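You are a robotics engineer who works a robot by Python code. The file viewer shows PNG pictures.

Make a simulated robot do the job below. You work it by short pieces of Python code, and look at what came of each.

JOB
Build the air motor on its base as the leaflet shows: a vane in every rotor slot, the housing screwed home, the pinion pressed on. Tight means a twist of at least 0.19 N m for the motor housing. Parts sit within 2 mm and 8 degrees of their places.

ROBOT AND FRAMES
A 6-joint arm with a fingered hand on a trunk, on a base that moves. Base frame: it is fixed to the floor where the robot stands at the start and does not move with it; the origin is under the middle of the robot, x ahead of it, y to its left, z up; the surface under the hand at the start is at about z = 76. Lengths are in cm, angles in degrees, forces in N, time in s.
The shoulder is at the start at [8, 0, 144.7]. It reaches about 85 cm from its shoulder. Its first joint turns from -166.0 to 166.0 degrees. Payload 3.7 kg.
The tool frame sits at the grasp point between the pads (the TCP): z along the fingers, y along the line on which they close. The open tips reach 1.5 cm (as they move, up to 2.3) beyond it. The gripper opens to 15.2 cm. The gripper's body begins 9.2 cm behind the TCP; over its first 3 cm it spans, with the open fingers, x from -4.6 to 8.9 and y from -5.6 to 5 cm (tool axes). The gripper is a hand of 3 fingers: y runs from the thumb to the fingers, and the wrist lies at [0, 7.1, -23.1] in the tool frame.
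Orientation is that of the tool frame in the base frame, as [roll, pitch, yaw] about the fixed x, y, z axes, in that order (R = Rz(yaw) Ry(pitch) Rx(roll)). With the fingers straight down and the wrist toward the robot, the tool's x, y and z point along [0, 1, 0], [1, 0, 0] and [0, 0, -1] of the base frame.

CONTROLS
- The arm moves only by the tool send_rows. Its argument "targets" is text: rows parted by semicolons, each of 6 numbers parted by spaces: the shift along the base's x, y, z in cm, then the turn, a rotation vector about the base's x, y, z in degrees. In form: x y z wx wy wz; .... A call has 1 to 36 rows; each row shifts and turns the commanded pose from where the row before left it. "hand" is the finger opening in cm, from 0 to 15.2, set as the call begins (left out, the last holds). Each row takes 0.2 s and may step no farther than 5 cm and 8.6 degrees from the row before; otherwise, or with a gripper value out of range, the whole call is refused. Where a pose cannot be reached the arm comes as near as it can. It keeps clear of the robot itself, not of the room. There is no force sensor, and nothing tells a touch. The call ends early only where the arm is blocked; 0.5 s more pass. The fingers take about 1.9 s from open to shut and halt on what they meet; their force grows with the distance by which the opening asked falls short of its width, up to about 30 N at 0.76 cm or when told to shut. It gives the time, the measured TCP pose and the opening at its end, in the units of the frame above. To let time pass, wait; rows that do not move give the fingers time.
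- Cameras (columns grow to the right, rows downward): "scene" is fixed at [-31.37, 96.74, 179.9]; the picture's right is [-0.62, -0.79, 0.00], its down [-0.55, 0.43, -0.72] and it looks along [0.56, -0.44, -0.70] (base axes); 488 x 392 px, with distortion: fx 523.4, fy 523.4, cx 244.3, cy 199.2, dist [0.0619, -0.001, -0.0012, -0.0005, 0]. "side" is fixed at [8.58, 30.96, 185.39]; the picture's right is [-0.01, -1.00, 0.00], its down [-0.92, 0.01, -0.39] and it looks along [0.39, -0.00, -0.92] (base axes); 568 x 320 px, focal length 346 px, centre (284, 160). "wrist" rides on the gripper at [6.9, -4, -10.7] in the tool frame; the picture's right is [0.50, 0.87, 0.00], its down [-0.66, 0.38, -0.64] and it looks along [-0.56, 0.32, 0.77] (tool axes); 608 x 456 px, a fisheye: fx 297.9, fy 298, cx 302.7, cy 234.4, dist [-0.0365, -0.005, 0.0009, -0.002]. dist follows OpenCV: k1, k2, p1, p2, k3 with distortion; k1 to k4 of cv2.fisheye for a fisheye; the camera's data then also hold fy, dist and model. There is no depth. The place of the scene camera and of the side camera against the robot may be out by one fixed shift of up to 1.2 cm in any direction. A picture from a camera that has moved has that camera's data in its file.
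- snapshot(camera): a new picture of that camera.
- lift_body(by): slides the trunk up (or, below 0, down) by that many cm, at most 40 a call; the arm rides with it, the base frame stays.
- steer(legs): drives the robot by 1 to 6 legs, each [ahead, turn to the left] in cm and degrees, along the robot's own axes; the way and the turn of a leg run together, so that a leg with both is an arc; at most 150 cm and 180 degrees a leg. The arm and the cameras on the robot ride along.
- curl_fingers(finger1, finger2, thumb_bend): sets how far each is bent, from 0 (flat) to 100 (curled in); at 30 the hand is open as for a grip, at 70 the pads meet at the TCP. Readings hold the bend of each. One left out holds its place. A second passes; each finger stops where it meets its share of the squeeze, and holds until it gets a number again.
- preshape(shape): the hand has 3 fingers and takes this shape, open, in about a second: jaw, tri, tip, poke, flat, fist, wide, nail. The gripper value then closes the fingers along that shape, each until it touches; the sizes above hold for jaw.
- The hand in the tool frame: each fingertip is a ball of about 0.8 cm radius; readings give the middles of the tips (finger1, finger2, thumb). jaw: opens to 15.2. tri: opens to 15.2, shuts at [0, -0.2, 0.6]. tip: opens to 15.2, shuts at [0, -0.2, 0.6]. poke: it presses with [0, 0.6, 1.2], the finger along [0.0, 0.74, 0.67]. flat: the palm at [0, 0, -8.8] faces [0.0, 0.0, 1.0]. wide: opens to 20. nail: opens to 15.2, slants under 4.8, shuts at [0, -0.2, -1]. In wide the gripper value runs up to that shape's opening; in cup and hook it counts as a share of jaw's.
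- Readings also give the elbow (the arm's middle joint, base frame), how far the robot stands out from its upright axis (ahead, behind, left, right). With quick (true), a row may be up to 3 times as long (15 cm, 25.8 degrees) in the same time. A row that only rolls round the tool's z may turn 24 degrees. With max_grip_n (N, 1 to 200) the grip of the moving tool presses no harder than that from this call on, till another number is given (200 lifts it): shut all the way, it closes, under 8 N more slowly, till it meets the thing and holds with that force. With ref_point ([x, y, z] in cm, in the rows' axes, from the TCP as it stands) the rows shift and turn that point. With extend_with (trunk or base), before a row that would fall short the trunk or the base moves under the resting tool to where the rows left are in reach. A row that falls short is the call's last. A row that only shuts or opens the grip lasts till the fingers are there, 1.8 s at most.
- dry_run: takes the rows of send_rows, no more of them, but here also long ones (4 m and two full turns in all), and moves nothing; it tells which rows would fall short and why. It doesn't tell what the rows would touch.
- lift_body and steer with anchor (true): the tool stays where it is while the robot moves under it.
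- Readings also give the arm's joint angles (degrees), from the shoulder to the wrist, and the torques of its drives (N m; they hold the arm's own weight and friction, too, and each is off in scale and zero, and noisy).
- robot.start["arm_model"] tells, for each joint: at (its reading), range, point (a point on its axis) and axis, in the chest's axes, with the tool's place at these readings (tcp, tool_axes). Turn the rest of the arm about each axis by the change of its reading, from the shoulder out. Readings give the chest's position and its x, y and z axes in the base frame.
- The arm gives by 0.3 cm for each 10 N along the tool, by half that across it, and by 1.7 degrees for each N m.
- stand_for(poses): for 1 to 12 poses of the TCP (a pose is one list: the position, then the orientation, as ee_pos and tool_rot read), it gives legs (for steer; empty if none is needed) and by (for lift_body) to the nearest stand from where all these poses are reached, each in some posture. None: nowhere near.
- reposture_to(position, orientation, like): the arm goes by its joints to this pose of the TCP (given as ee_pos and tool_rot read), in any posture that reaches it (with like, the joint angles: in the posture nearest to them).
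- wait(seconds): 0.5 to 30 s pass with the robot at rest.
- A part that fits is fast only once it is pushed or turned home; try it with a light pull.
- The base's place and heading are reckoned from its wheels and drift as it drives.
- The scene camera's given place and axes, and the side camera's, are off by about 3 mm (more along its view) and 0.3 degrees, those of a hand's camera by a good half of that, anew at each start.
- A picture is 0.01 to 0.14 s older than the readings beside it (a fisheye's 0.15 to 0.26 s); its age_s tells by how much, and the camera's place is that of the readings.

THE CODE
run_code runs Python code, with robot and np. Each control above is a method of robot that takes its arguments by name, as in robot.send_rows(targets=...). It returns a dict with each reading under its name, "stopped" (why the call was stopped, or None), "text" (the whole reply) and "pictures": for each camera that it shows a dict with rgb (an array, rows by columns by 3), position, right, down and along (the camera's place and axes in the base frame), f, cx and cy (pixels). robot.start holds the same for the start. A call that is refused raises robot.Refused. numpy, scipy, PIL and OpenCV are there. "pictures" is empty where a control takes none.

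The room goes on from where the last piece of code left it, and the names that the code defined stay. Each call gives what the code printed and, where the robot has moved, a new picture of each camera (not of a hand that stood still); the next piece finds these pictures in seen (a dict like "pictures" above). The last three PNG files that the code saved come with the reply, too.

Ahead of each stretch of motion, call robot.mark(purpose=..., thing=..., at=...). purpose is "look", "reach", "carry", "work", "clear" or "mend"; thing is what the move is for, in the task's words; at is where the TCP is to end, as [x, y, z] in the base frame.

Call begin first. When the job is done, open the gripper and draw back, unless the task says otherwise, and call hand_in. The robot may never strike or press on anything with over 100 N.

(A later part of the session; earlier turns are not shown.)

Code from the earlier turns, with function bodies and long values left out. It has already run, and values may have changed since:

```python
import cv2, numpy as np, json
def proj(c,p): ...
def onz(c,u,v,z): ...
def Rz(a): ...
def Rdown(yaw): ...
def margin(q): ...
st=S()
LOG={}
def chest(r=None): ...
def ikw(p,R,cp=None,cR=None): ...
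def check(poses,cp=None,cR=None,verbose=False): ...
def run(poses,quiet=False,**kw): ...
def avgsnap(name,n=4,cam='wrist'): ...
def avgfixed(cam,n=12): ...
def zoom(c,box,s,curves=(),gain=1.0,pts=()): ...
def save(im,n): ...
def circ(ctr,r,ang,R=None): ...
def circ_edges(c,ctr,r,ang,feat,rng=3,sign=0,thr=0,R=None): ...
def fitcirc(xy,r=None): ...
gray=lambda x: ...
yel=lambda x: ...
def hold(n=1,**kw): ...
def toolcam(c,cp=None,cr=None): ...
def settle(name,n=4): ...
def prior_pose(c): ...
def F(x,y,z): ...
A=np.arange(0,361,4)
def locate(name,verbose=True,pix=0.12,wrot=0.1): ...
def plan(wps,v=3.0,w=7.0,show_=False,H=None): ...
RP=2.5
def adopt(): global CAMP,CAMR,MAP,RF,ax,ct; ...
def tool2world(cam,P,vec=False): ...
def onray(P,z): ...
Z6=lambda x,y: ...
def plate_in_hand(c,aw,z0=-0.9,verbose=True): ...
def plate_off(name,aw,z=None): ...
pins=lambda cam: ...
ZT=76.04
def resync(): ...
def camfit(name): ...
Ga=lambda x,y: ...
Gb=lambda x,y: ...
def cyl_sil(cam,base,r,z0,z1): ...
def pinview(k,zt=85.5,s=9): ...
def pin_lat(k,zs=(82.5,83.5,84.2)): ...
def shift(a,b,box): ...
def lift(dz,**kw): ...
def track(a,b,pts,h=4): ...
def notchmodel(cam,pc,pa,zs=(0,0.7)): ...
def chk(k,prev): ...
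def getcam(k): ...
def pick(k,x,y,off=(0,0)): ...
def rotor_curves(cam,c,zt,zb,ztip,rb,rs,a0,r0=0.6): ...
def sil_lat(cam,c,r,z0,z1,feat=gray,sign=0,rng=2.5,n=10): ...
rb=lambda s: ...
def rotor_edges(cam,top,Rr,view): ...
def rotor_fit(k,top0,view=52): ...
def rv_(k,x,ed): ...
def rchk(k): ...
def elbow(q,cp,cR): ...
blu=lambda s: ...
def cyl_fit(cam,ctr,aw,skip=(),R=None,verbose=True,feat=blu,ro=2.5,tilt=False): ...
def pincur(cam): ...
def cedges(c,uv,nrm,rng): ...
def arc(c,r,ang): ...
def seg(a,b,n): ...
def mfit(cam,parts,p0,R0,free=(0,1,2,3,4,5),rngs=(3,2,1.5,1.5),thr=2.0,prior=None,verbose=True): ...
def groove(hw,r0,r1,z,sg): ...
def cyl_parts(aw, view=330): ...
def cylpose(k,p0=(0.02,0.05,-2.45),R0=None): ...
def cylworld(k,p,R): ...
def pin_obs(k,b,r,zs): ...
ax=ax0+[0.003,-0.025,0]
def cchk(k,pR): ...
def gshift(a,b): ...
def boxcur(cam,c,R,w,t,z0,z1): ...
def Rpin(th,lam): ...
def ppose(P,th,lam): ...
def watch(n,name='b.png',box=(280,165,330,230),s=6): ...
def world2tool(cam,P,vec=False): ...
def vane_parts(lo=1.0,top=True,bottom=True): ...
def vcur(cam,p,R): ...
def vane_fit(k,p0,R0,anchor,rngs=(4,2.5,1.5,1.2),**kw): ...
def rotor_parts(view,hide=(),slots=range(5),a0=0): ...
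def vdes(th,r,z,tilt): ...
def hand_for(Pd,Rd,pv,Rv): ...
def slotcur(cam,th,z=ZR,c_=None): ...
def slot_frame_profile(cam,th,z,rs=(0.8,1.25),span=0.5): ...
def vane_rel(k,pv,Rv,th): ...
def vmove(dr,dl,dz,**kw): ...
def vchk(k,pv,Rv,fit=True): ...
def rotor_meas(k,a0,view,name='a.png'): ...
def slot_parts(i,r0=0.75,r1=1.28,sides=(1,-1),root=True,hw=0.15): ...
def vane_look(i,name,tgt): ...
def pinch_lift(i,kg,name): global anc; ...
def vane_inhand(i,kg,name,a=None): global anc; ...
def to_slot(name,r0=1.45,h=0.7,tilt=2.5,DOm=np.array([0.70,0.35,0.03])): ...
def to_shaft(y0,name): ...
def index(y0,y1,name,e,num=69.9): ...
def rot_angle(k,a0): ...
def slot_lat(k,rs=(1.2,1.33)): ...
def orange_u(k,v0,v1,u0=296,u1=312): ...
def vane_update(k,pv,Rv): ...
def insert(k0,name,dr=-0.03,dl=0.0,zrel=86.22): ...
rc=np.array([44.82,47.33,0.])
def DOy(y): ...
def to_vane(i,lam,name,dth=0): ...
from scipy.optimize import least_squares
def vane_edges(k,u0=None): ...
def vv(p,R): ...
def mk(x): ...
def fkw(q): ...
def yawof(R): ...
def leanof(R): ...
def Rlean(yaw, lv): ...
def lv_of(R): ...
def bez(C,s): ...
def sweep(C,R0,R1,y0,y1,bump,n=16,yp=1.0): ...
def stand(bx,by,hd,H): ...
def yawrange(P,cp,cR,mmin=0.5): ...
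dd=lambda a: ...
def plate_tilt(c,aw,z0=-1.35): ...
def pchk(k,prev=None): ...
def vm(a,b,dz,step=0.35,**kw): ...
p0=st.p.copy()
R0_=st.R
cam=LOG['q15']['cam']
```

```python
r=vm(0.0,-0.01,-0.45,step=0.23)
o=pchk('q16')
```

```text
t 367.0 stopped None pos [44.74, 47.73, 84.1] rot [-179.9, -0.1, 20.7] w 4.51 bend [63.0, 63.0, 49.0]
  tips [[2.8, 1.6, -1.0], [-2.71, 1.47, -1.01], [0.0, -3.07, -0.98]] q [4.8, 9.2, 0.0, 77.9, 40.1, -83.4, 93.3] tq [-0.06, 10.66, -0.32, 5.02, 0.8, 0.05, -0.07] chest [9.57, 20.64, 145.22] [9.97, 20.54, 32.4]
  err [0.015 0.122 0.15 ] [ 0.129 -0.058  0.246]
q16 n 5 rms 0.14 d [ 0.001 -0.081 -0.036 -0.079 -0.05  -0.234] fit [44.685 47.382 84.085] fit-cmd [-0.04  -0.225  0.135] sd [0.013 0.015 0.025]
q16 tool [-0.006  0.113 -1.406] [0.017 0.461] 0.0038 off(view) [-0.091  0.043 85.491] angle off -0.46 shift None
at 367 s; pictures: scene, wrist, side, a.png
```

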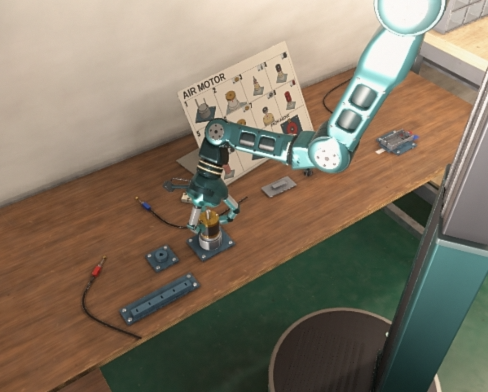

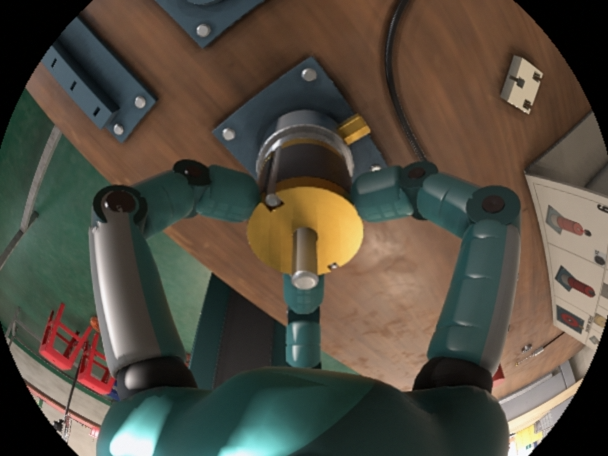

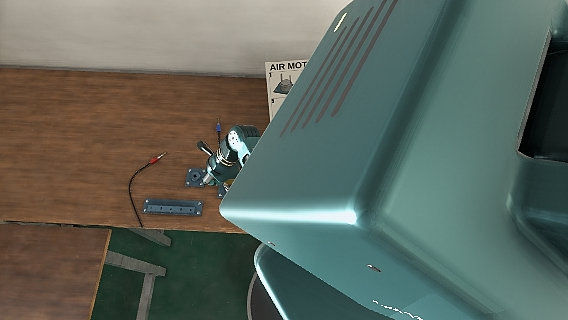

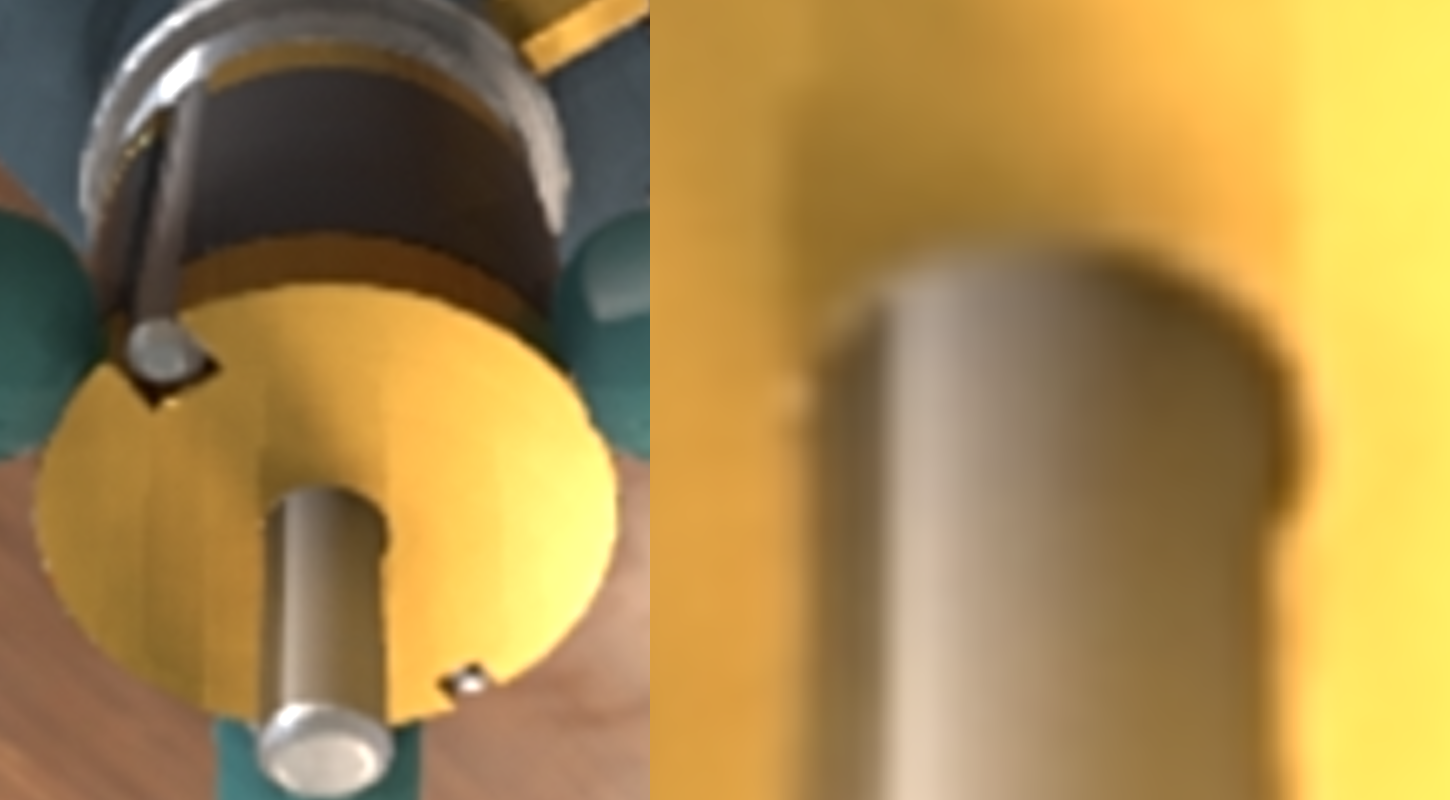

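```python
cp,cR=chest(); sh=cp+cR@[7.99,0,0]; print(sh)
PB=np.array([56.7,-12.0,0])
for H in (133,131,129,127):
    cp2=cp.copy(); cp2[2]=H
    print(H,'bearing',[(y,round(margin(q)),round(q[3])) for y in (-120,-110,-100,-90,-80,-70) for q in [ikw(PB+[0,0,75.7],Rdown(y),cp2,cR)] if q is not None])
    print('   motor',[(y,[round(margin(ikw(rc+[0,0,z],Rdown(y),cp2,cR))) for z in (85,89.5)]) for y in (-40,-30,-20,-10,0,10)])
    print('   lid',[(y,round(margin(ikw(np.array([50.4,19.6,77]),Rdown(y),cp2,cR)))) for y in (-80,-70,-60,-50,-40)])
# bearing as seen in the last wide wrist picture
cam=camfit('q2'); cam['position']=cam['position']+[0.2,0.32,0.06]
g=np.ravel(onz(cam,np.array([78.0]),np.array([187.5]),ZT+0.7)); print(g)
cs=avgfixed('scene',4) if False else None
```

```text
[ 16.321  24.924 145.22 ]
133 bearing [(-120, 14, 42), (-110, 22, 40), (-100, 17, 35), (-90, 8, 26)]
   motor [(-40, [5, 4]), (-30, [16, 13]), (-20, [26, 21]), (-10, [26, 18]), (0, [21, 13]), (10, [16, 8])]
   lid [(-80, 18), (-70, 30), (-60, 41), (-50, 36), (-40, 30)]
131 bearing [(-120, 12, 50), (-110, 27, 48), (-100, 26, 44), (-90, 21, 39), (-80, 12, 30)]
   motor [(-40, [4, 3]), (-30, [15, 12]), (-20, [24, 17]), (-10, [22, 14]), (0, [18, 10]), (10, [12, 5])]
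   lid [(-80, 17), (-70, 28), (-60, 38), (-50, 33), (-40, 27)]
129 bearing [(-120, 10, 56), (-110, 25, 54), (-100, 33, 51), (-90, 29, 47), (-80, 23, 41), (-70, 13, 31)]
   motor [(-40, [4, 2]), (-30, [13, 10]), (-20, [22, 13]), (-10, [18, 10]), (0, [14, 6]), (10, [9, 2])]
   lid [(-80, 15), (-70, 27), (-60, 34), (-50, 29), (-40, 23)]
127 bearing [(-120, 9, 61), (-110, 23, 60), (-100, 35, 57), (-90, 35, 53), (-80, 30, 48), (-70, 23, 41)]
   motor [(-40, [3, 1]), (-30, [12, 9]), (-20, [18, 9]), (-10, [15, 6]), (0, [11, 3]), (10, [6, -1])]
   lid [(-80, 14), (-70, 25), (-60, 30), (-50, 25), (-40, 20)]
[ 56.602 -12.177  76.74 ]
at 367 s; pictures: none, as the robot has not moved
```

```python
robot.mark(purpose='clear',thing='second end plate',at=[44.8,47.4,89.8])
p0=st.p.copy()
r=run([(p0,st.R),(p0+[0,0,0.3],st.R),(p0+[0,0,1.3],st.R),(p0+[0,0,3.0],st.R),(p0+[0,0,4.8],st.R),(p0+[0,0,5.6],st.R)],hand=6.0,max_grip_n=200)
c=settle('q17'); cam=locate('q17')
u=proj(cam,rc+[0,0,85]); save(zoom(cam,(int(u[0])-60,int(u[1])-65,int(u[0])+60,int(u[1])+55),7,[proj(cam,circ(ax+[0,0,85.53],2.5,A))],1.3),'a.png')
robot.mark(purpose='reach',thing='bearing',at=[56.7,-12.0,75.8])
p0=st.p.copy(); PBh=np.array([56.6,-12.15,94.0])
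wps=sweep([p0,p0+[0.5,-8,2.5],[52,2,93.5],PBh],st.R,Rdown(-100),yawof(st.R),-100,[0,0],n=12)
ps=plan(wps,v=4.2,w=8)
if check(ps)>1:
    r=run(ps,hand=3.4)
    r=lift(-15.2)
    c=settle('b1'); cam=camfit('b1')
```

```text
t 370.1 stopped None pos [44.82, 47.7, 89.86] rot [-179.9, -0.1, 20.7] w 5.98 bend [56.0, 56.0, 44.0]
  tips [[3.27, 1.89, -0.18], [-3.3, 1.92, -0.31], [0.0, -3.8, -0.18]] q [4.9, 8.3, 0.0, 91.4, 39.9, -93.1, 101.3] tq [0.71, 11.63, -0.31, 5.06, 0.81, 0.07, -0.16] chest [9.57, 20.65, 145.22] [9.97, 20.54, 32.4]
  err [0.095 0.092 0.31 ] [ 0.129 -0.058  0.246]
q17 n 6 rms 0.22 d [-0.036 -0.16  -0.077  0.088  0.025 -0.13 ] fit [44.761 47.251 89.693] fit-cmd [ 0.036 -0.356  0.143] sd [0.022 0.025 0.023]
rows 18 min margin 23.3 at 0 max joint step 8.2 last q [ 79.439  35.415   0.     57.005  26.232 -61.319 136.615]
t 374.7 stopped None pos [56.68, -11.9, 94.21] rot [179.9, 0.0, -99.9] w 3.38 bend [67.0, 67.0, 52.0]
  tips [[2.23, 1.22, -1.03], [-2.18, 1.28, -1.01], [-0.03, -2.48, -1.0]] q [79.3, 35.1, 0.0, 58.2, 25.8, -62.0, 137.2] tq [-0.27, 21.19, -0.22, 5.38, 0.62, 0.55, -0.16] chest [9.58, 20.65, 145.22] [9.97, 20.54, 32.4]
  err [0.08 0.25 0.21] [0.017 0.098 0.1  ]
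t 377.1 stopped None pos [56.54, -12.12, 79.2] rot [-179.9, -0.3, -99.9] w 3.38 bend [67.0, 67.0, 52.0]
  tips [[2.23, 1.22, -1.03], [-2.18, 1.28, -1.01], [-0.03, -2.48, -1.0]] q [79.3, 35.0, 0.0, 58.7, 25.8, -62.3, 137.2] tq [-0.04, 20.91, -0.48, 5.12, 0.62, 0.56, -0.19] chest [9.62, 20.65, 129.93] [9.97, 20.54, 32.4]
at 378 s; pictures: scene, wrist, side, a.png
```

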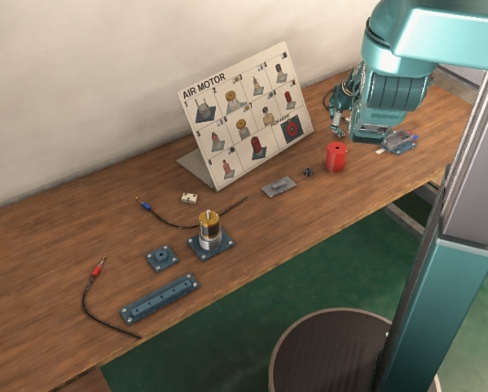

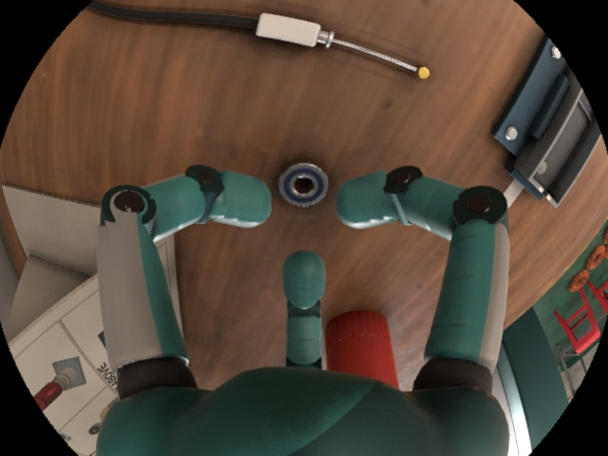

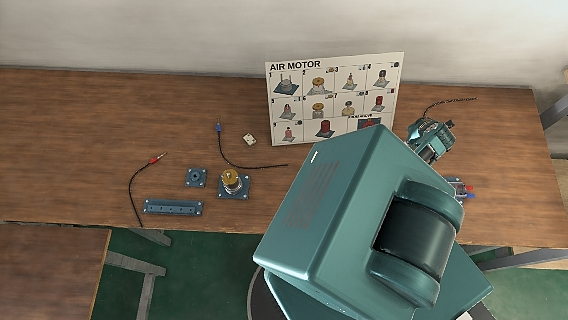

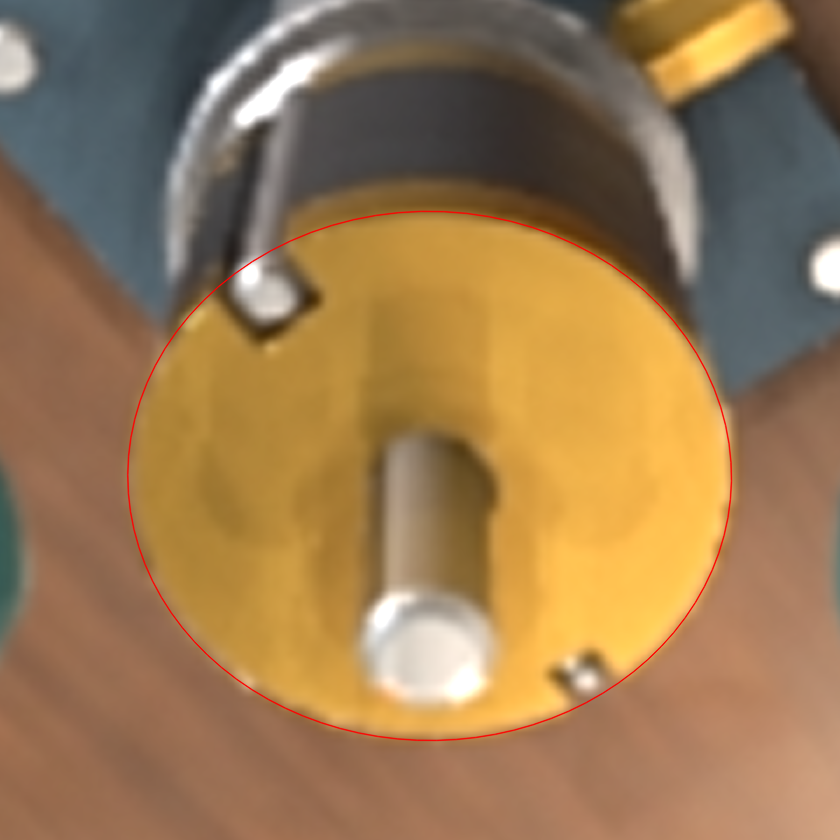

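```python
c=avgsnap('b1',10); t=toolcam(c); cam=camfit('b1'); print(prior_pose(c)[0],st.p)
zt=79.2-76.74
g=np.ravel(onz(t,np.array([303.5]),np.array([187.0]),zt)); print(g)
save(np.hstack([zoom(t,(268,152,338,222),11,(),1.8),zoom(t,(268,152,338,222),11,[proj(t,circ(g,1.3,A)),proj(t,circ(g+[0,0,0.7],1.3,A)),proj(t,circ(g,0.5,A))],1.8)]),'a.png')
```

```text
[ 56.647 -12.103  79.163] [ 56.6  -12.15  78.8 ]
[ 0.083 -0.002  2.46 ]
at 378 s; pictures: a.png
```

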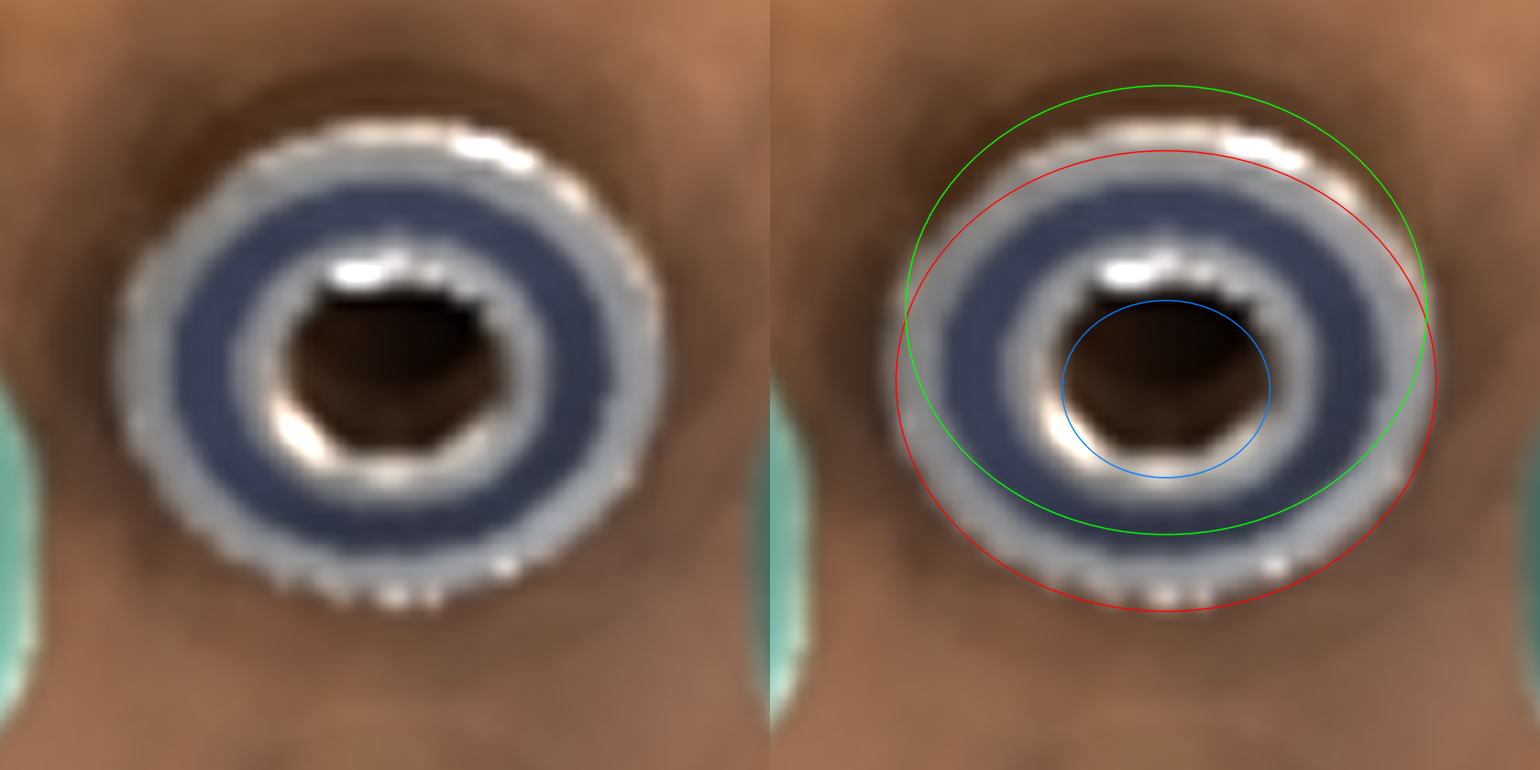

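```python
def ringfit(t,g,r,sign,ang=np.arange(0,360,6.),feat=gray,rng=3):
    g=np.array(g,float)
    for it in range(3):
        e,s_,ok=circ_edges(t,g,r,ang,feat,rng if it==0 else 1.5,sign); ok&=s_>0.3*np.median(s_)
        hx,hr=fitcirc(onz(t,e[ok,0],e[ok,1],g[2])[:,:2]); g[:2]=hx[:2]; r=hx[2]
    return g,r
for zt in (79.16-76.84,):
    g=np.ravel(onz(t,np.array([303.3]),np.array([185.2]),zt))
    for r_,sg,ft in ((1.05,1,gray),(0.76,-1,gray),(0.52,1,gray),(1.32,-1,lambda x:x[...,2])):
        print(zt,r_,ringfit(t,g,r_,sg,feat=ft))
```

```text
2.319999999999993 1.05 (array([ 0.219, -0.105,  2.32 ]), np.float64(1.0441130050242582))
2.319999999999993 0.76 (array([ 0.223, -0.107,  2.32 ]), np.float64(0.7506337160125256))
2.319999999999993 0.52 (array([ 0.25 , -0.118,  2.32 ]), np.float64(0.500834233178381))
2.319999999999993 1.32 (array([ 0.239, -0.118,  2.32 ]), np.float64(1.3151483759426663))
at 378 s; pictures: none, as the robot has not moved
```

```python
def bfit(k,z0,x0=(0,0),verbose=True):
    t=toolcam(LOG[k]); g=np.array([x0[0],x0[1],z0]); ang=np.arange(0,360,6.)
    for it in range(3):
        g1,r1=ringfit(t,g,1.044,1,rng=4 if it==0 else 2); g2,r2=ringfit(t,g1,0.751,-1,rng=2); s=(1.044+0.751)/(r1+r2)
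        g=t['position']+((g1+g2)/2-t['position'])*s
    if verbose: print(k,'bearing top centre (tool)',g,'radii',round(r1,3),round(r2,3))
    return g
g=bfit('b1',2.32,(0.22,-0.1))
d=st.R@np.array([g[0],g[1]-0.04,0]); p0=st.p.copy()
r=run([(p0+d*a+[0,0,-3.1*b],st.R) for a,b in ((0.5,0.15),(1,0.42),(1,0.68),(1,0.86),(1,0.96),(1,1))])
c=settle('b2'); g=bfit('b2',-0.8); t=toolcam(c)
save(zoom(t,(240,170,370,290),7,[proj(t,circ(g,1.044,A))],1.5),'a.png')
```

```text
b1 bearing top centre (tool) [ 0.22  -0.106  2.322] radii 1.044 0.751
t 378.9 stopped None pos [56.74, -12.26, 76.05] rot [180.0, -0.2, -99.9] w 3.38 bend [67.0, 67.0, 52.0]
  tips [[2.23, 1.22, -1.03], [-2.18, 1.28, -1.01], [-0.03, -2.48, -1.0]] q [79.4, 36.6, 0.0, 48.9, 28.1, -55.1, 132.8] tq [-0.44, 20.77, -0.3, 5.29, 0.57, 0.56, -0.15] chest [9.65, 20.63, 129.93] [9.97, 20.54, 32.4]
  err [0.035 0.132 0.35 ] [-0.197  0.035  0.1  ]
b2 bearing top centre (tool) [ 0.099  0.008 -0.741] radii 1.042 0.753
at 379 s; pictures: scene, wrist, side, a.png
```

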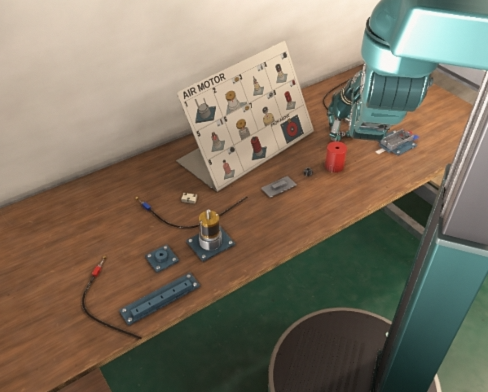

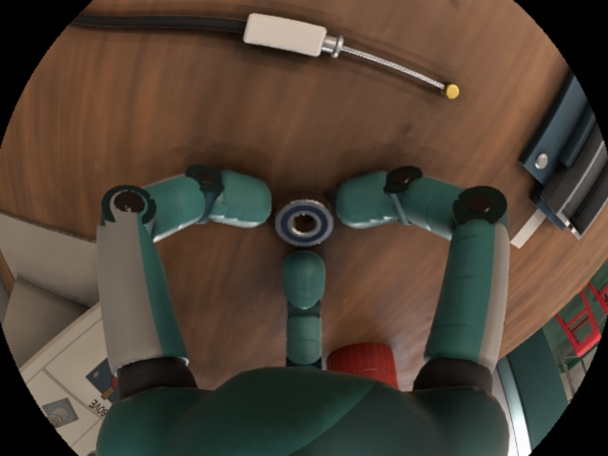

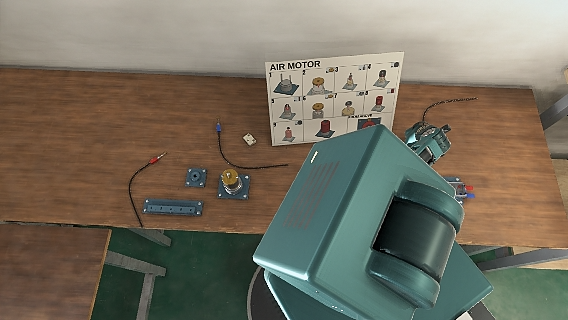

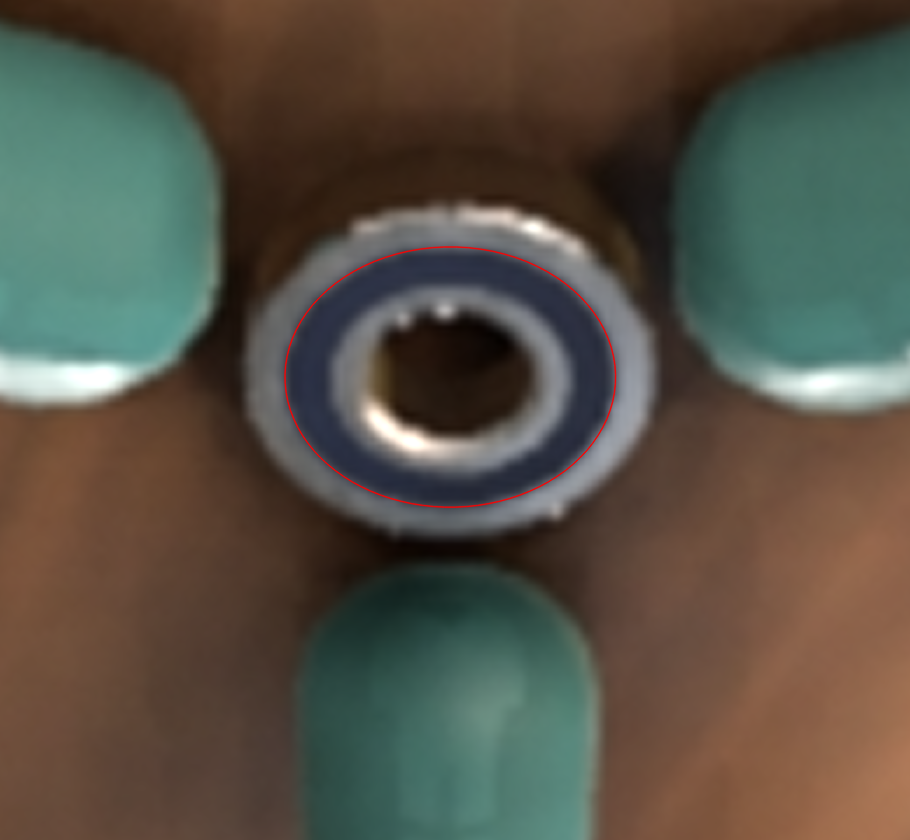

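```python
d=st.R@np.array([0.05,0.0,0])
r=run([(st.p+d+[0,0,-0.2],st.R),(st.p+d+[0,0,-0.3],st.R)])
c=avgsnap('b3',2); g=bfit('b3',-1.0)
r=hold(1,hand=0,max_grip_n=5)
c=settle('b4'); g=bfit('b4',-1.0); print(c['tips'],st.r['gripper_width'])
t=toolcam(c); save(zoom(t,(240,170,370,290),7,[proj(t,circ(g,1.044,A))],1.5),'a.png')
```

```text
t 380.2 stopped None pos [56.65, -12.3, 75.82] rot [-179.9, -0.3, -99.9] w 3.39 bend [67.0, 67.0, 52.0]
  tips [[2.23, 1.22, -1.03], [-2.18, 1.28, -1.01], [-0.03, -2.48, -1.0]] q [79.5, 36.8, 0.0, 47.8, 28.4, -54.3, 132.1] tq [-0.24, 18.9, -0.28, 4.73, 0.36, 0.24, -0.05] chest [9.59, 20.66, 129.93] [9.97, 20.54, 32.4]
  err [-0.046  0.141  0.42 ] [-0.313 -0.047  0.1  ]
b3 bearing top centre (tool) [ 0.02  -0.022 -1.01 ] radii 1.044 0.751
t 380.9 stopped None pos [56.79, -12.25, 75.81] rot [-179.8, -0.3, -99.9] w 2.41 bend [70.0, 70.0, 57.0]
  tips [[1.76, 1.04, -0.95], [-1.71, 1.0, -1.02], [0.04, -1.95, -1.03]] q [79.4, 36.9, 0.0, 47.9, 28.4, -54.3, 132.2] tq [0.04, 17.73, -0.37, 4.58, 0.14, 0.16, -0.06] chest [9.59, 20.67, 129.93] [9.97, 20.54, 32.4]
  err [0.094 0.191 0.41 ] [-0.33  -0.145  0.101]
b4 bearing top centre (tool) [ 0.043  0.053 -1.072] radii 1.042 0.753
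[[ 1.72  0.95 -1.09]
 [-1.7   1.   -1.08]
 [ 0.02 -1.87 -1.07]] 2.43
at 381 s; pictures: scene, wrist, side, a.png
```

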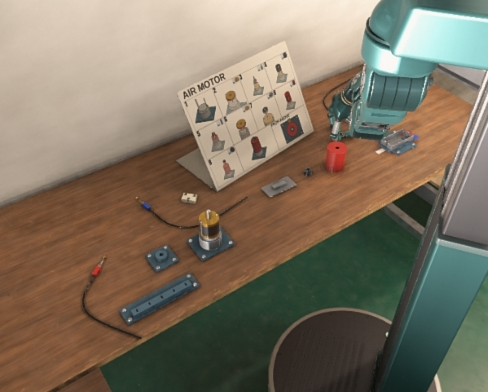

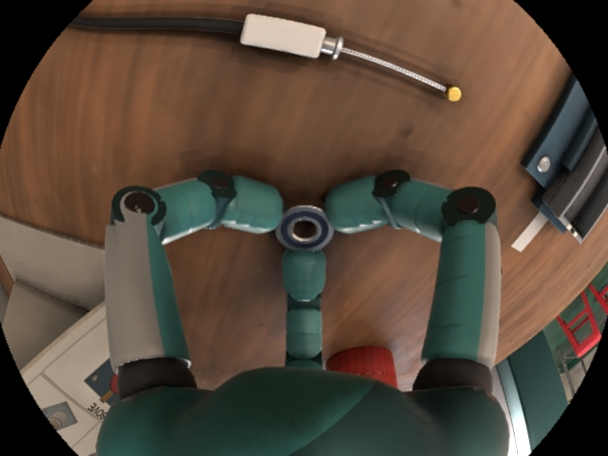

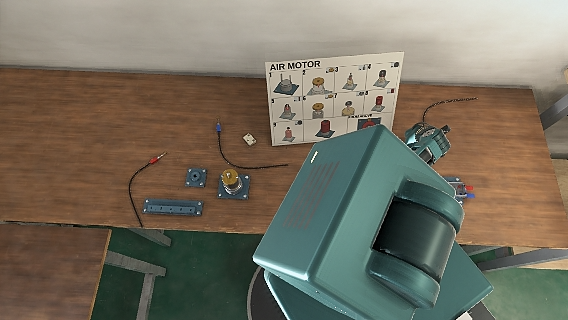

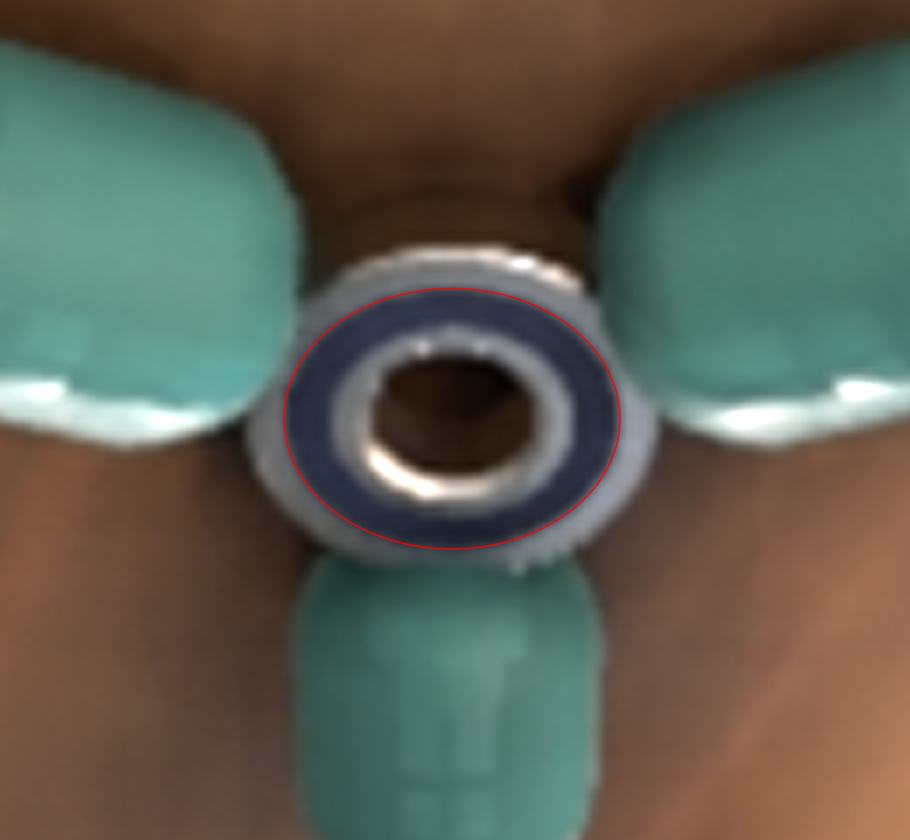

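```python
robot.mark(purpose='carry',thing='bearing',at=[44.8,47.3,85.4])
p0=st.p.copy(); r=run([(p0+[0,0,z],st.R) for z in (0.3,0.9,1.6)])
c=avgsnap('b5',2); g=bfit('b5',-1.0); print(c['tips'],st.r['gripper_width'])
c=settle('b6'); g=bfit('b6',-1.0); print(c['tips'],st.r['gripper_width'], shift('b5','b6',(288,215,322,245)))
t=toolcam(c); save(zoom(t,(240,170,370,290),7,[proj(t,circ(g,1.044,A))],1.5),'a.png')
```

```text
t 382.4 stopped None pos [56.67, -12.28, 77.3] rot [180.0, -0.3, -99.9] w 2.32 bend [70.0, 71.0, 56.0]
  tips [[1.65, 0.97, -0.94], [-1.7, 1.0, -1.08], [0.02, -1.97, -1.03]] q [79.5, 35.9, 0.0, 52.8, 27.1, -57.9, 134.4] tq [0.17, 20.41, -0.42, 5.44, 0.38, 0.37, -0.06] chest [9.64, 20.64, 129.92] [9.97, 20.54, 32.4]
  err [-0.026  0.161  0.3  ] [-0.295  0.052  0.1  ]
b5 bearing top centre (tool) [ 0.082  0.028 -1.101] radii 1.045 0.75
[[ 1.65  0.97 -0.94]
 [-1.7   1.   -1.08]
 [ 0.02 -1.97 -1.03]] 2.32
b6 bearing top centre (tool) [ 0.082  0.028 -1.101] radii 1.045 0.75
[[ 1.64  1.05 -1.04]
 [-1.7   1.   -1.08]
 [ 0.02 -1.97 -1.03]] 2.34 [-0.01  0.01]
at 383 s; pictures: scene, wrist, side, a.png
```

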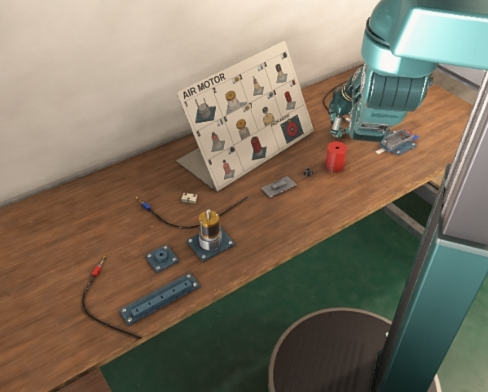

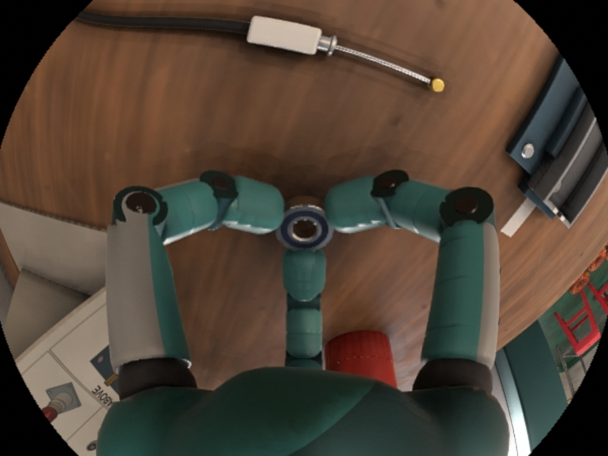

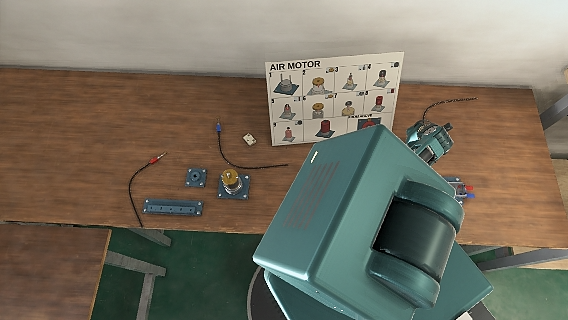

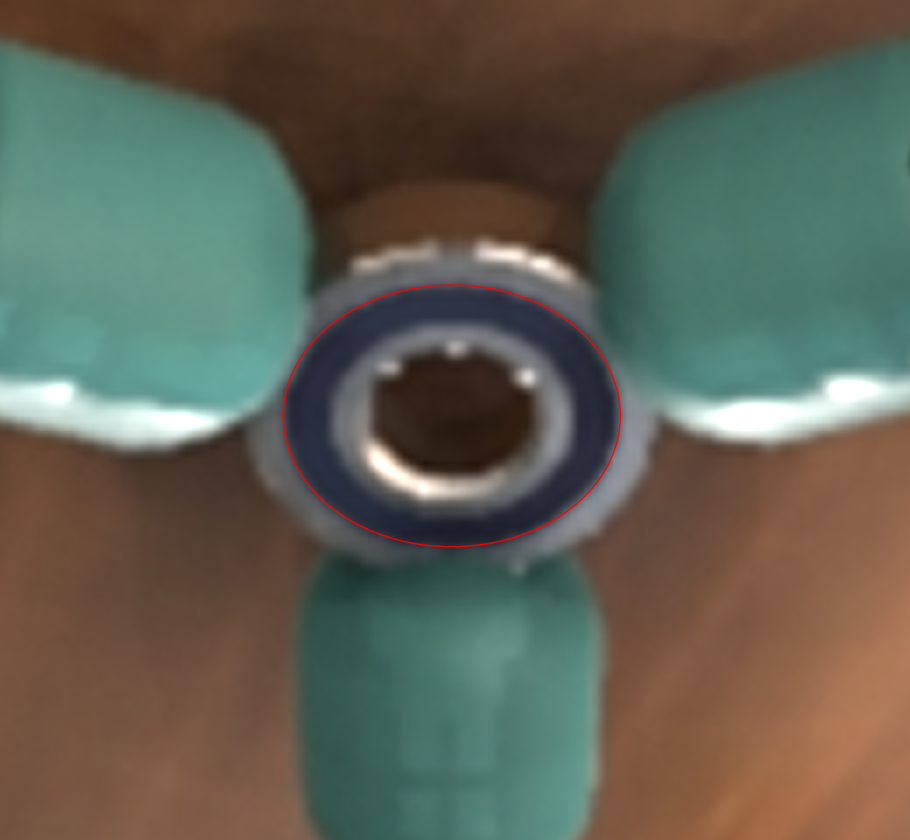

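```python
Rm=Rdown(-15); PM=rc+[0.0,0.25,88.5]-Rm@np.array([0.05,0.04,0])
p0=st.p.copy()
wps=sweep([p0,p0+[-0.5,1,9],[51,12,89.5],PM+[0.8,-10,1.2],PM+[0,0,0.7]],st.R,Rm,-100,-15,[0,0],n=14)
ps=plan(wps,v=3.6,w=8,show_=True)+[(PM+[0,0,0.25],Rm),(PM,Rm)]
assert check(ps)>1
r=run(ps)
c=settle('b7'); cam=locate('b7'); g=bfit('b7',-1.05); print('off',tool2world(cam,g)-rc)
save(zoom(cam,(240,120,370,270),6,[proj(cam,circ(ax+[0,0,85.53],2.5,A)),proj(cam,circ(rc+[0,0,85.53],0.49,A)),proj(cam,circ(rc+[0,0,88.17],0.36,A))],1.3),'a.png')
```

```text
rows 20 min margin 9.2 at 11 max joint step 11.0 last q [   1.451   10.083    0.     122.934   27.081 -100.668  148.81 ]
[ 56.537 -11.904  78.369] -97 [ 79.73   35.493   0.     56.133  28.344 -62.324 132.424] 38.1
[56.02  -9.892 80.973] -89 [ 79.309  32.581   0.     67.129  29.822 -72.649 130.317] 41.7
[55.352 -7.058 82.797] -83 [ 78.081  29.119   0.     77.268  31.021 -80.724 129.728] 34.3
[54.646 -3.958 84.129] -78 [ 76.373  25.741   0.     86.052  32.096 -86.978 129.873] 28.0
[53.929 -0.75  85.182] -74 [ 74.28   22.556   0.     93.776  33.09  -92.006 130.434] 23.0
[53.209  2.514 86.056] -70 [ 71.807  19.569   0.    100.666  33.981 -96.111 131.306] 18.9
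[52.491  5.831 86.706] -66 [ 68.89   16.672   0.    106.783  34.64  -99.23  132.46 ] 15.8
[51.778  9.161 87.284] -62 [  65.54    14.007    0.     112.266   35.133 -101.746  133.8  ] 13.3
[51.069 12.508 87.768] -58 [  61.692   11.539    0.     117.125   35.361 -103.617  135.333] 11.4
[50.37  15.869 88.153] -55 [  57.296    9.288    0.     121.327   35.265 -104.855  137.012] 10.1
[49.675 19.236 88.502] -51 [  52.344    7.347    0.     124.919   34.845 -105.617  138.867] 9.4
[48.996 22.614 88.756] -48 [  46.816    5.725    0.     127.771   34.051 -105.827  140.807] 9.2
[48.327 25.997 88.978] -44 [  40.777    4.539    0.     129.916   32.937 -105.673  142.856] 9.3
[47.672 29.385 89.147] -40 [  34.328    3.839    0.     131.274   31.554 -105.19   144.931] 9.8
[47.041 32.78  89.26 ] -36 [  27.65     3.697    0.     131.764   30.061 -104.481  146.863] 10.5
[46.429 36.18  89.34 ] -32 [  20.949    4.144    0.     131.412   28.575 -103.646  148.594] 11.4
[45.854 39.587 89.365] -28 [  14.476    5.192    0.     130.118   27.345 -102.732  149.826] 12.3
[45.339 43.003 89.334] -23 [   8.475    6.856    0.     127.809   26.667 -101.812  150.222] 13.2
[44.914 46.43  89.243] -17 [   3.154    9.15     0.     124.379   26.844 -100.958  149.377] 14.0
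[44.782 47.632 89.2  ] -15 [   1.451   10.083    0.     122.934   27.081 -100.668  148.81 ] 14.3
t 387.7 stopped None pos [44.8, 47.79, 88.84] rot [-179.9, -0.2, -15.2] w 2.28 bend [71.0, 71.0, 56.0]
  tips [[1.64, 1.0, -0.97], [-1.7, 1.0, -1.08], [0.02, -1.97, -1.03]] q [1.1, 9.6, 0.0, 122.5, 26.7, -99.7, 148.7] tq [0.54, 10.58, -0.26, 5.24, 0.46, 0.62, -0.11] chest [9.63, 20.67, 129.93] [9.97, 20.54, 32.4]
  err [0.018 0.158 0.34 ] [ 0.044 -0.219 -0.2  ]
b7 n 9 rms 0.31 d [ 0.002 -0.069 -0.044 -0.005 -0.06  -0.111] fit [44.62  47.493 88.709] fit-cmd [-0.162 -0.139  0.209] sd [0.023 0.015 0.026]
b7 bearing top centre (tool) [ 0.053  0.024 -1.074] radii 1.039 0.756
off [-0.159  0.127 89.782]
at 388 s; pictures: scene, wrist, side, a.png
```

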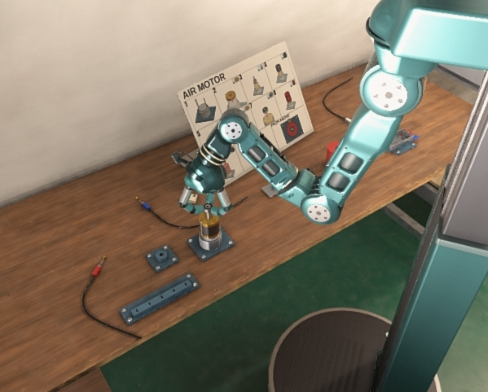

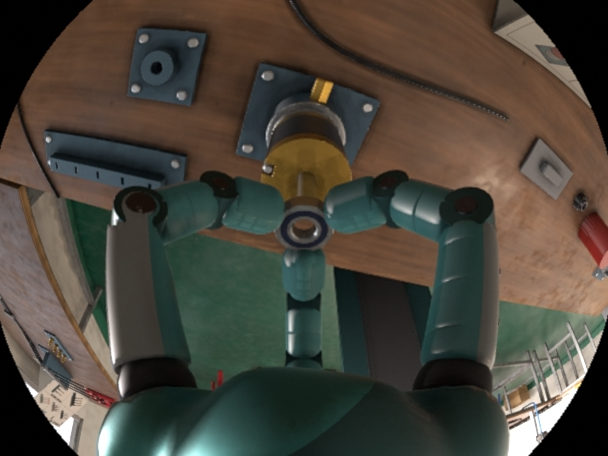

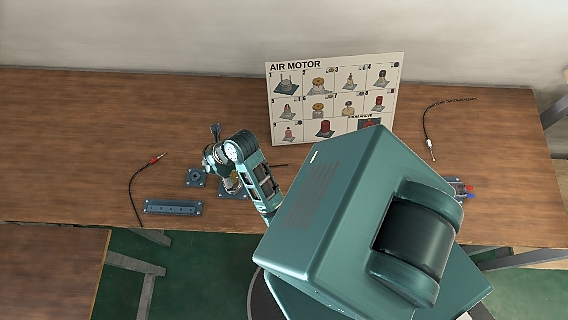

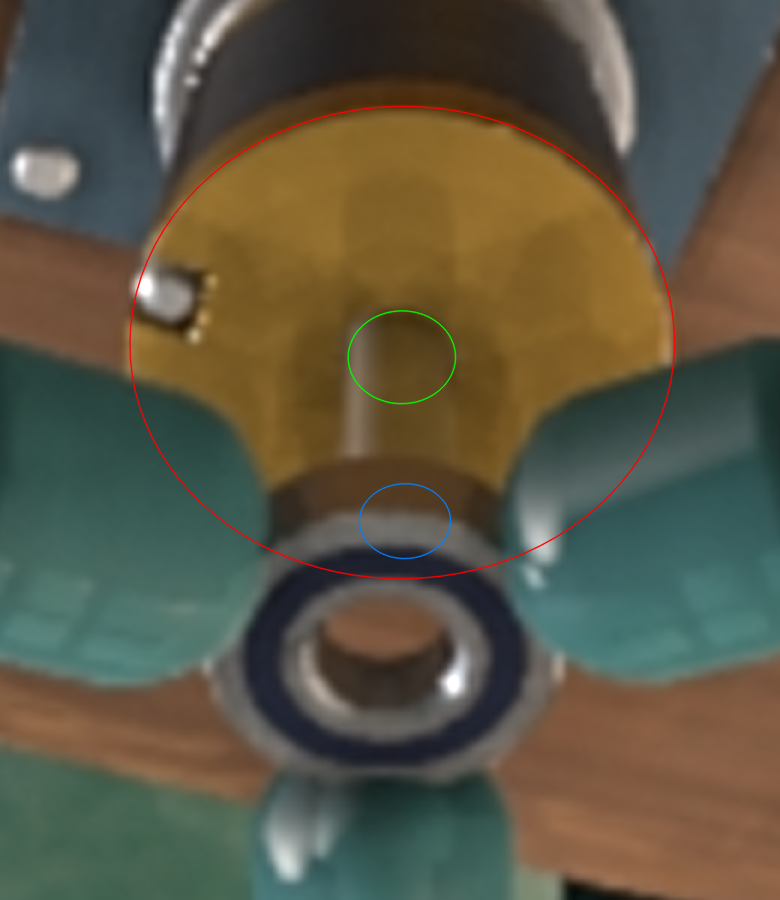

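```python
def plate_ref(cam,view):
    ang=np.array([a for a in np.arange(-85,86,3) if min(abs((a+view-b+180)%360-180) for b in (86.8,-93.2))>14])+view
    e,s_,ok=circ_edges(cam,ax+[0,0,85.53],2.5,ang,yel,2.5,-1)
    X=onz(cam,e[ok,0],e[ok,1],85.53)[:,:2]; s=least_squares(lambda p:np.linalg.norm(X-p,axis=1)-RP,ax[:2],loss='cauchy',f_scale=0.02)
    print('plate rim centre - ax',s.x-ax[:2],'view',(Rz(-view)@np.r_[s.x-ax[:2],0])[:2],'res',np.median(np.abs(s.fun)).round(3)); return np.r_[s.x,0]
pr=plate_ref(cam,15.)
plate_ref(LOG['q17']['cam'],51.)
c17=LOG['q17']['cam']
tip,rt=ringfit(c17,rc+[0,0,88.05],0.49,-1,ang=np.arange(130,330,6.),feat=lambda x:x[...,2],rng=3); print('tip',tip-rc,rt)
def bchk(k,prev=None):
    c=settle(k); cam=locate(k); g=bfit(k,-1.05); o=tool2world(cam,g)-rc; print('off',o,'shift',None if prev is None else shift(prev,k,(286,212,324,222)))
    save(np.hstack([zoom(cam,(250,140,360,260),6,(),1.3),zoom(cam,(285,208,325,248),18,[proj(cam,circ(rc+[0,0,88.17],0.36,A))],1.6)]),'a.png'); return o
```

```text
plate rim centre - ax [-0.042  0.026] view [-0.034  0.036] res 0.01
plate rim centre - ax [ 0.007 -0.022] view [-0.012 -0.019] res 0.008
tip [ 0.009  0.011 88.05 ] 0.4552046050792494
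at 388 s; pictures: none, as the robot has not moved
```

```python
def wm(dx,dy,dz,step=0.35,**kw):
    d=np.array([dx,dy,dz]); n=max(1,int(np.ceil(np.linalg.norm(d)/step)))
    return run([(st.p+d*(i+1)/n,st.R) for i in range(n)],**kw)
r=wm(0.10,-0.08,-0.52)
o=bchk('b8','b7'); pr=plate_ref(LOG['b8']['cam'],15.)
```

```text
t 389.1 stopped None pos [44.91, 47.76, 88.17] rot [-180.0, -0.1, -15.2] w 2.27 bend [71.0, 71.0, 56.0]
  tips [[1.64, 1.0, -0.97], [-1.67, 1.04, -0.95], [-0.02, -1.84, -1.07]] q [1.5, 9.2, 0.0, 121.7, 26.8, -98.7, 147.9] tq [-0.06, 10.5, -0.29, 4.89, 0.43, 0.54, -0.16] chest [9.64, 20.66, 129.93] [9.97, 20.54, 32.4]
  err [0.028 0.208 0.19 ] [-0.026 -0.097 -0.2  ]
b8 n 9 rms 0.33 d [ 0.006 -0.045  0.048 -0.061 -0.044 -0.095] fit [44.801 47.397 88.183] fit-cmd [-0.081 -0.155  0.203] sd [0.02  0.014 0.028]
b8 bearing top centre (tool) [ 0.007  0.046 -0.985] radii 1.041 0.754
off [-0.025  0.023 89.168] shift [-0.02 -0.23]
plate rim centre - ax [-0.032  0.043] view [-0.019  0.05 ] res 0.009
at 390 s; pictures: scene, wrist, side, a.png
```

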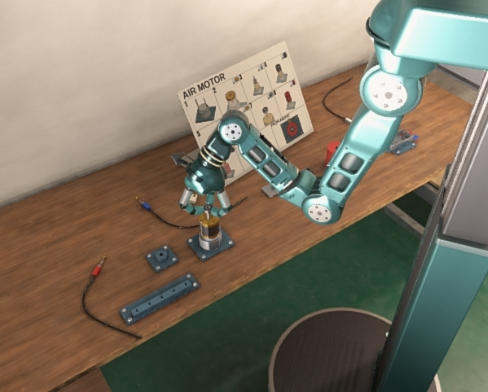

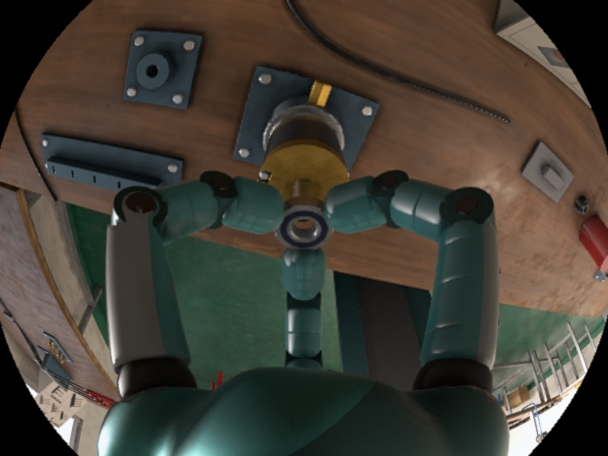

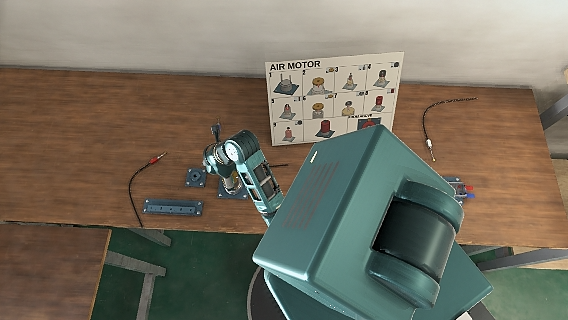

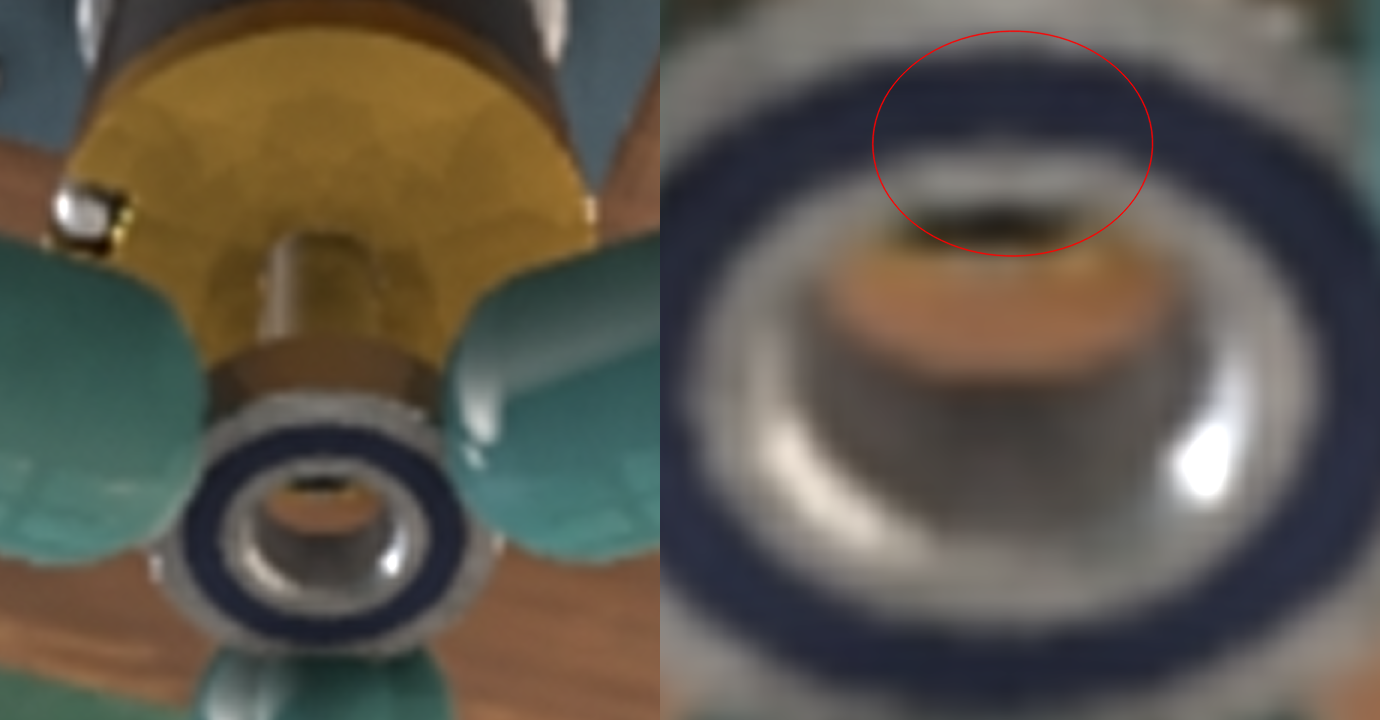

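```python
r=wm(0.0,0.0,-0.6,step=0.2)
o=bchk('b9','b8'); print(LOG['b9']['tips'])
```

```text
t 390.7 stopped None pos [44.95, 47.81, 87.42] rot [180.0, -0.1, -15.1] w 2.28 bend [71.0, 71.0, 56.0]
  tips [[1.64, 1.0, -0.97], [-1.54, 0.89, -1.17], [-0.02, -1.84, -1.07]] q [1.4, 8.7, 0.0, 120.7, 26.7, -97.3, 147.3] tq [-0.06, 11.37, -0.24, 5.15, 0.43, 0.7, -0.14] chest [9.63, 20.66, 129.92] [9.97, 20.54, 32.4]
  err [0.068 0.258 0.04 ] [-0.026 -0.097 -0.1  ]
b9 n 9 rms 0.27 d [-0.024 -0.057  0.115 -0.115 -0.05  -0.145] fit [44.857 47.457 87.532] fit-cmd [-0.025 -0.095  0.152] sd [0.019 0.015 0.028]
b9 bearing top centre (tool) [ 0.043  0.008 -1.083] radii 1.041 0.754
off [ 0.074  0.11  88.614] shift [-0.58  0.47]
[[ 1.68  1.06 -1.11]
 [-1.54  0.89 -1.17]
 [-0.02 -1.84 -1.07]]
at 391 s; pictures: scene, wrist, side, a.png
```

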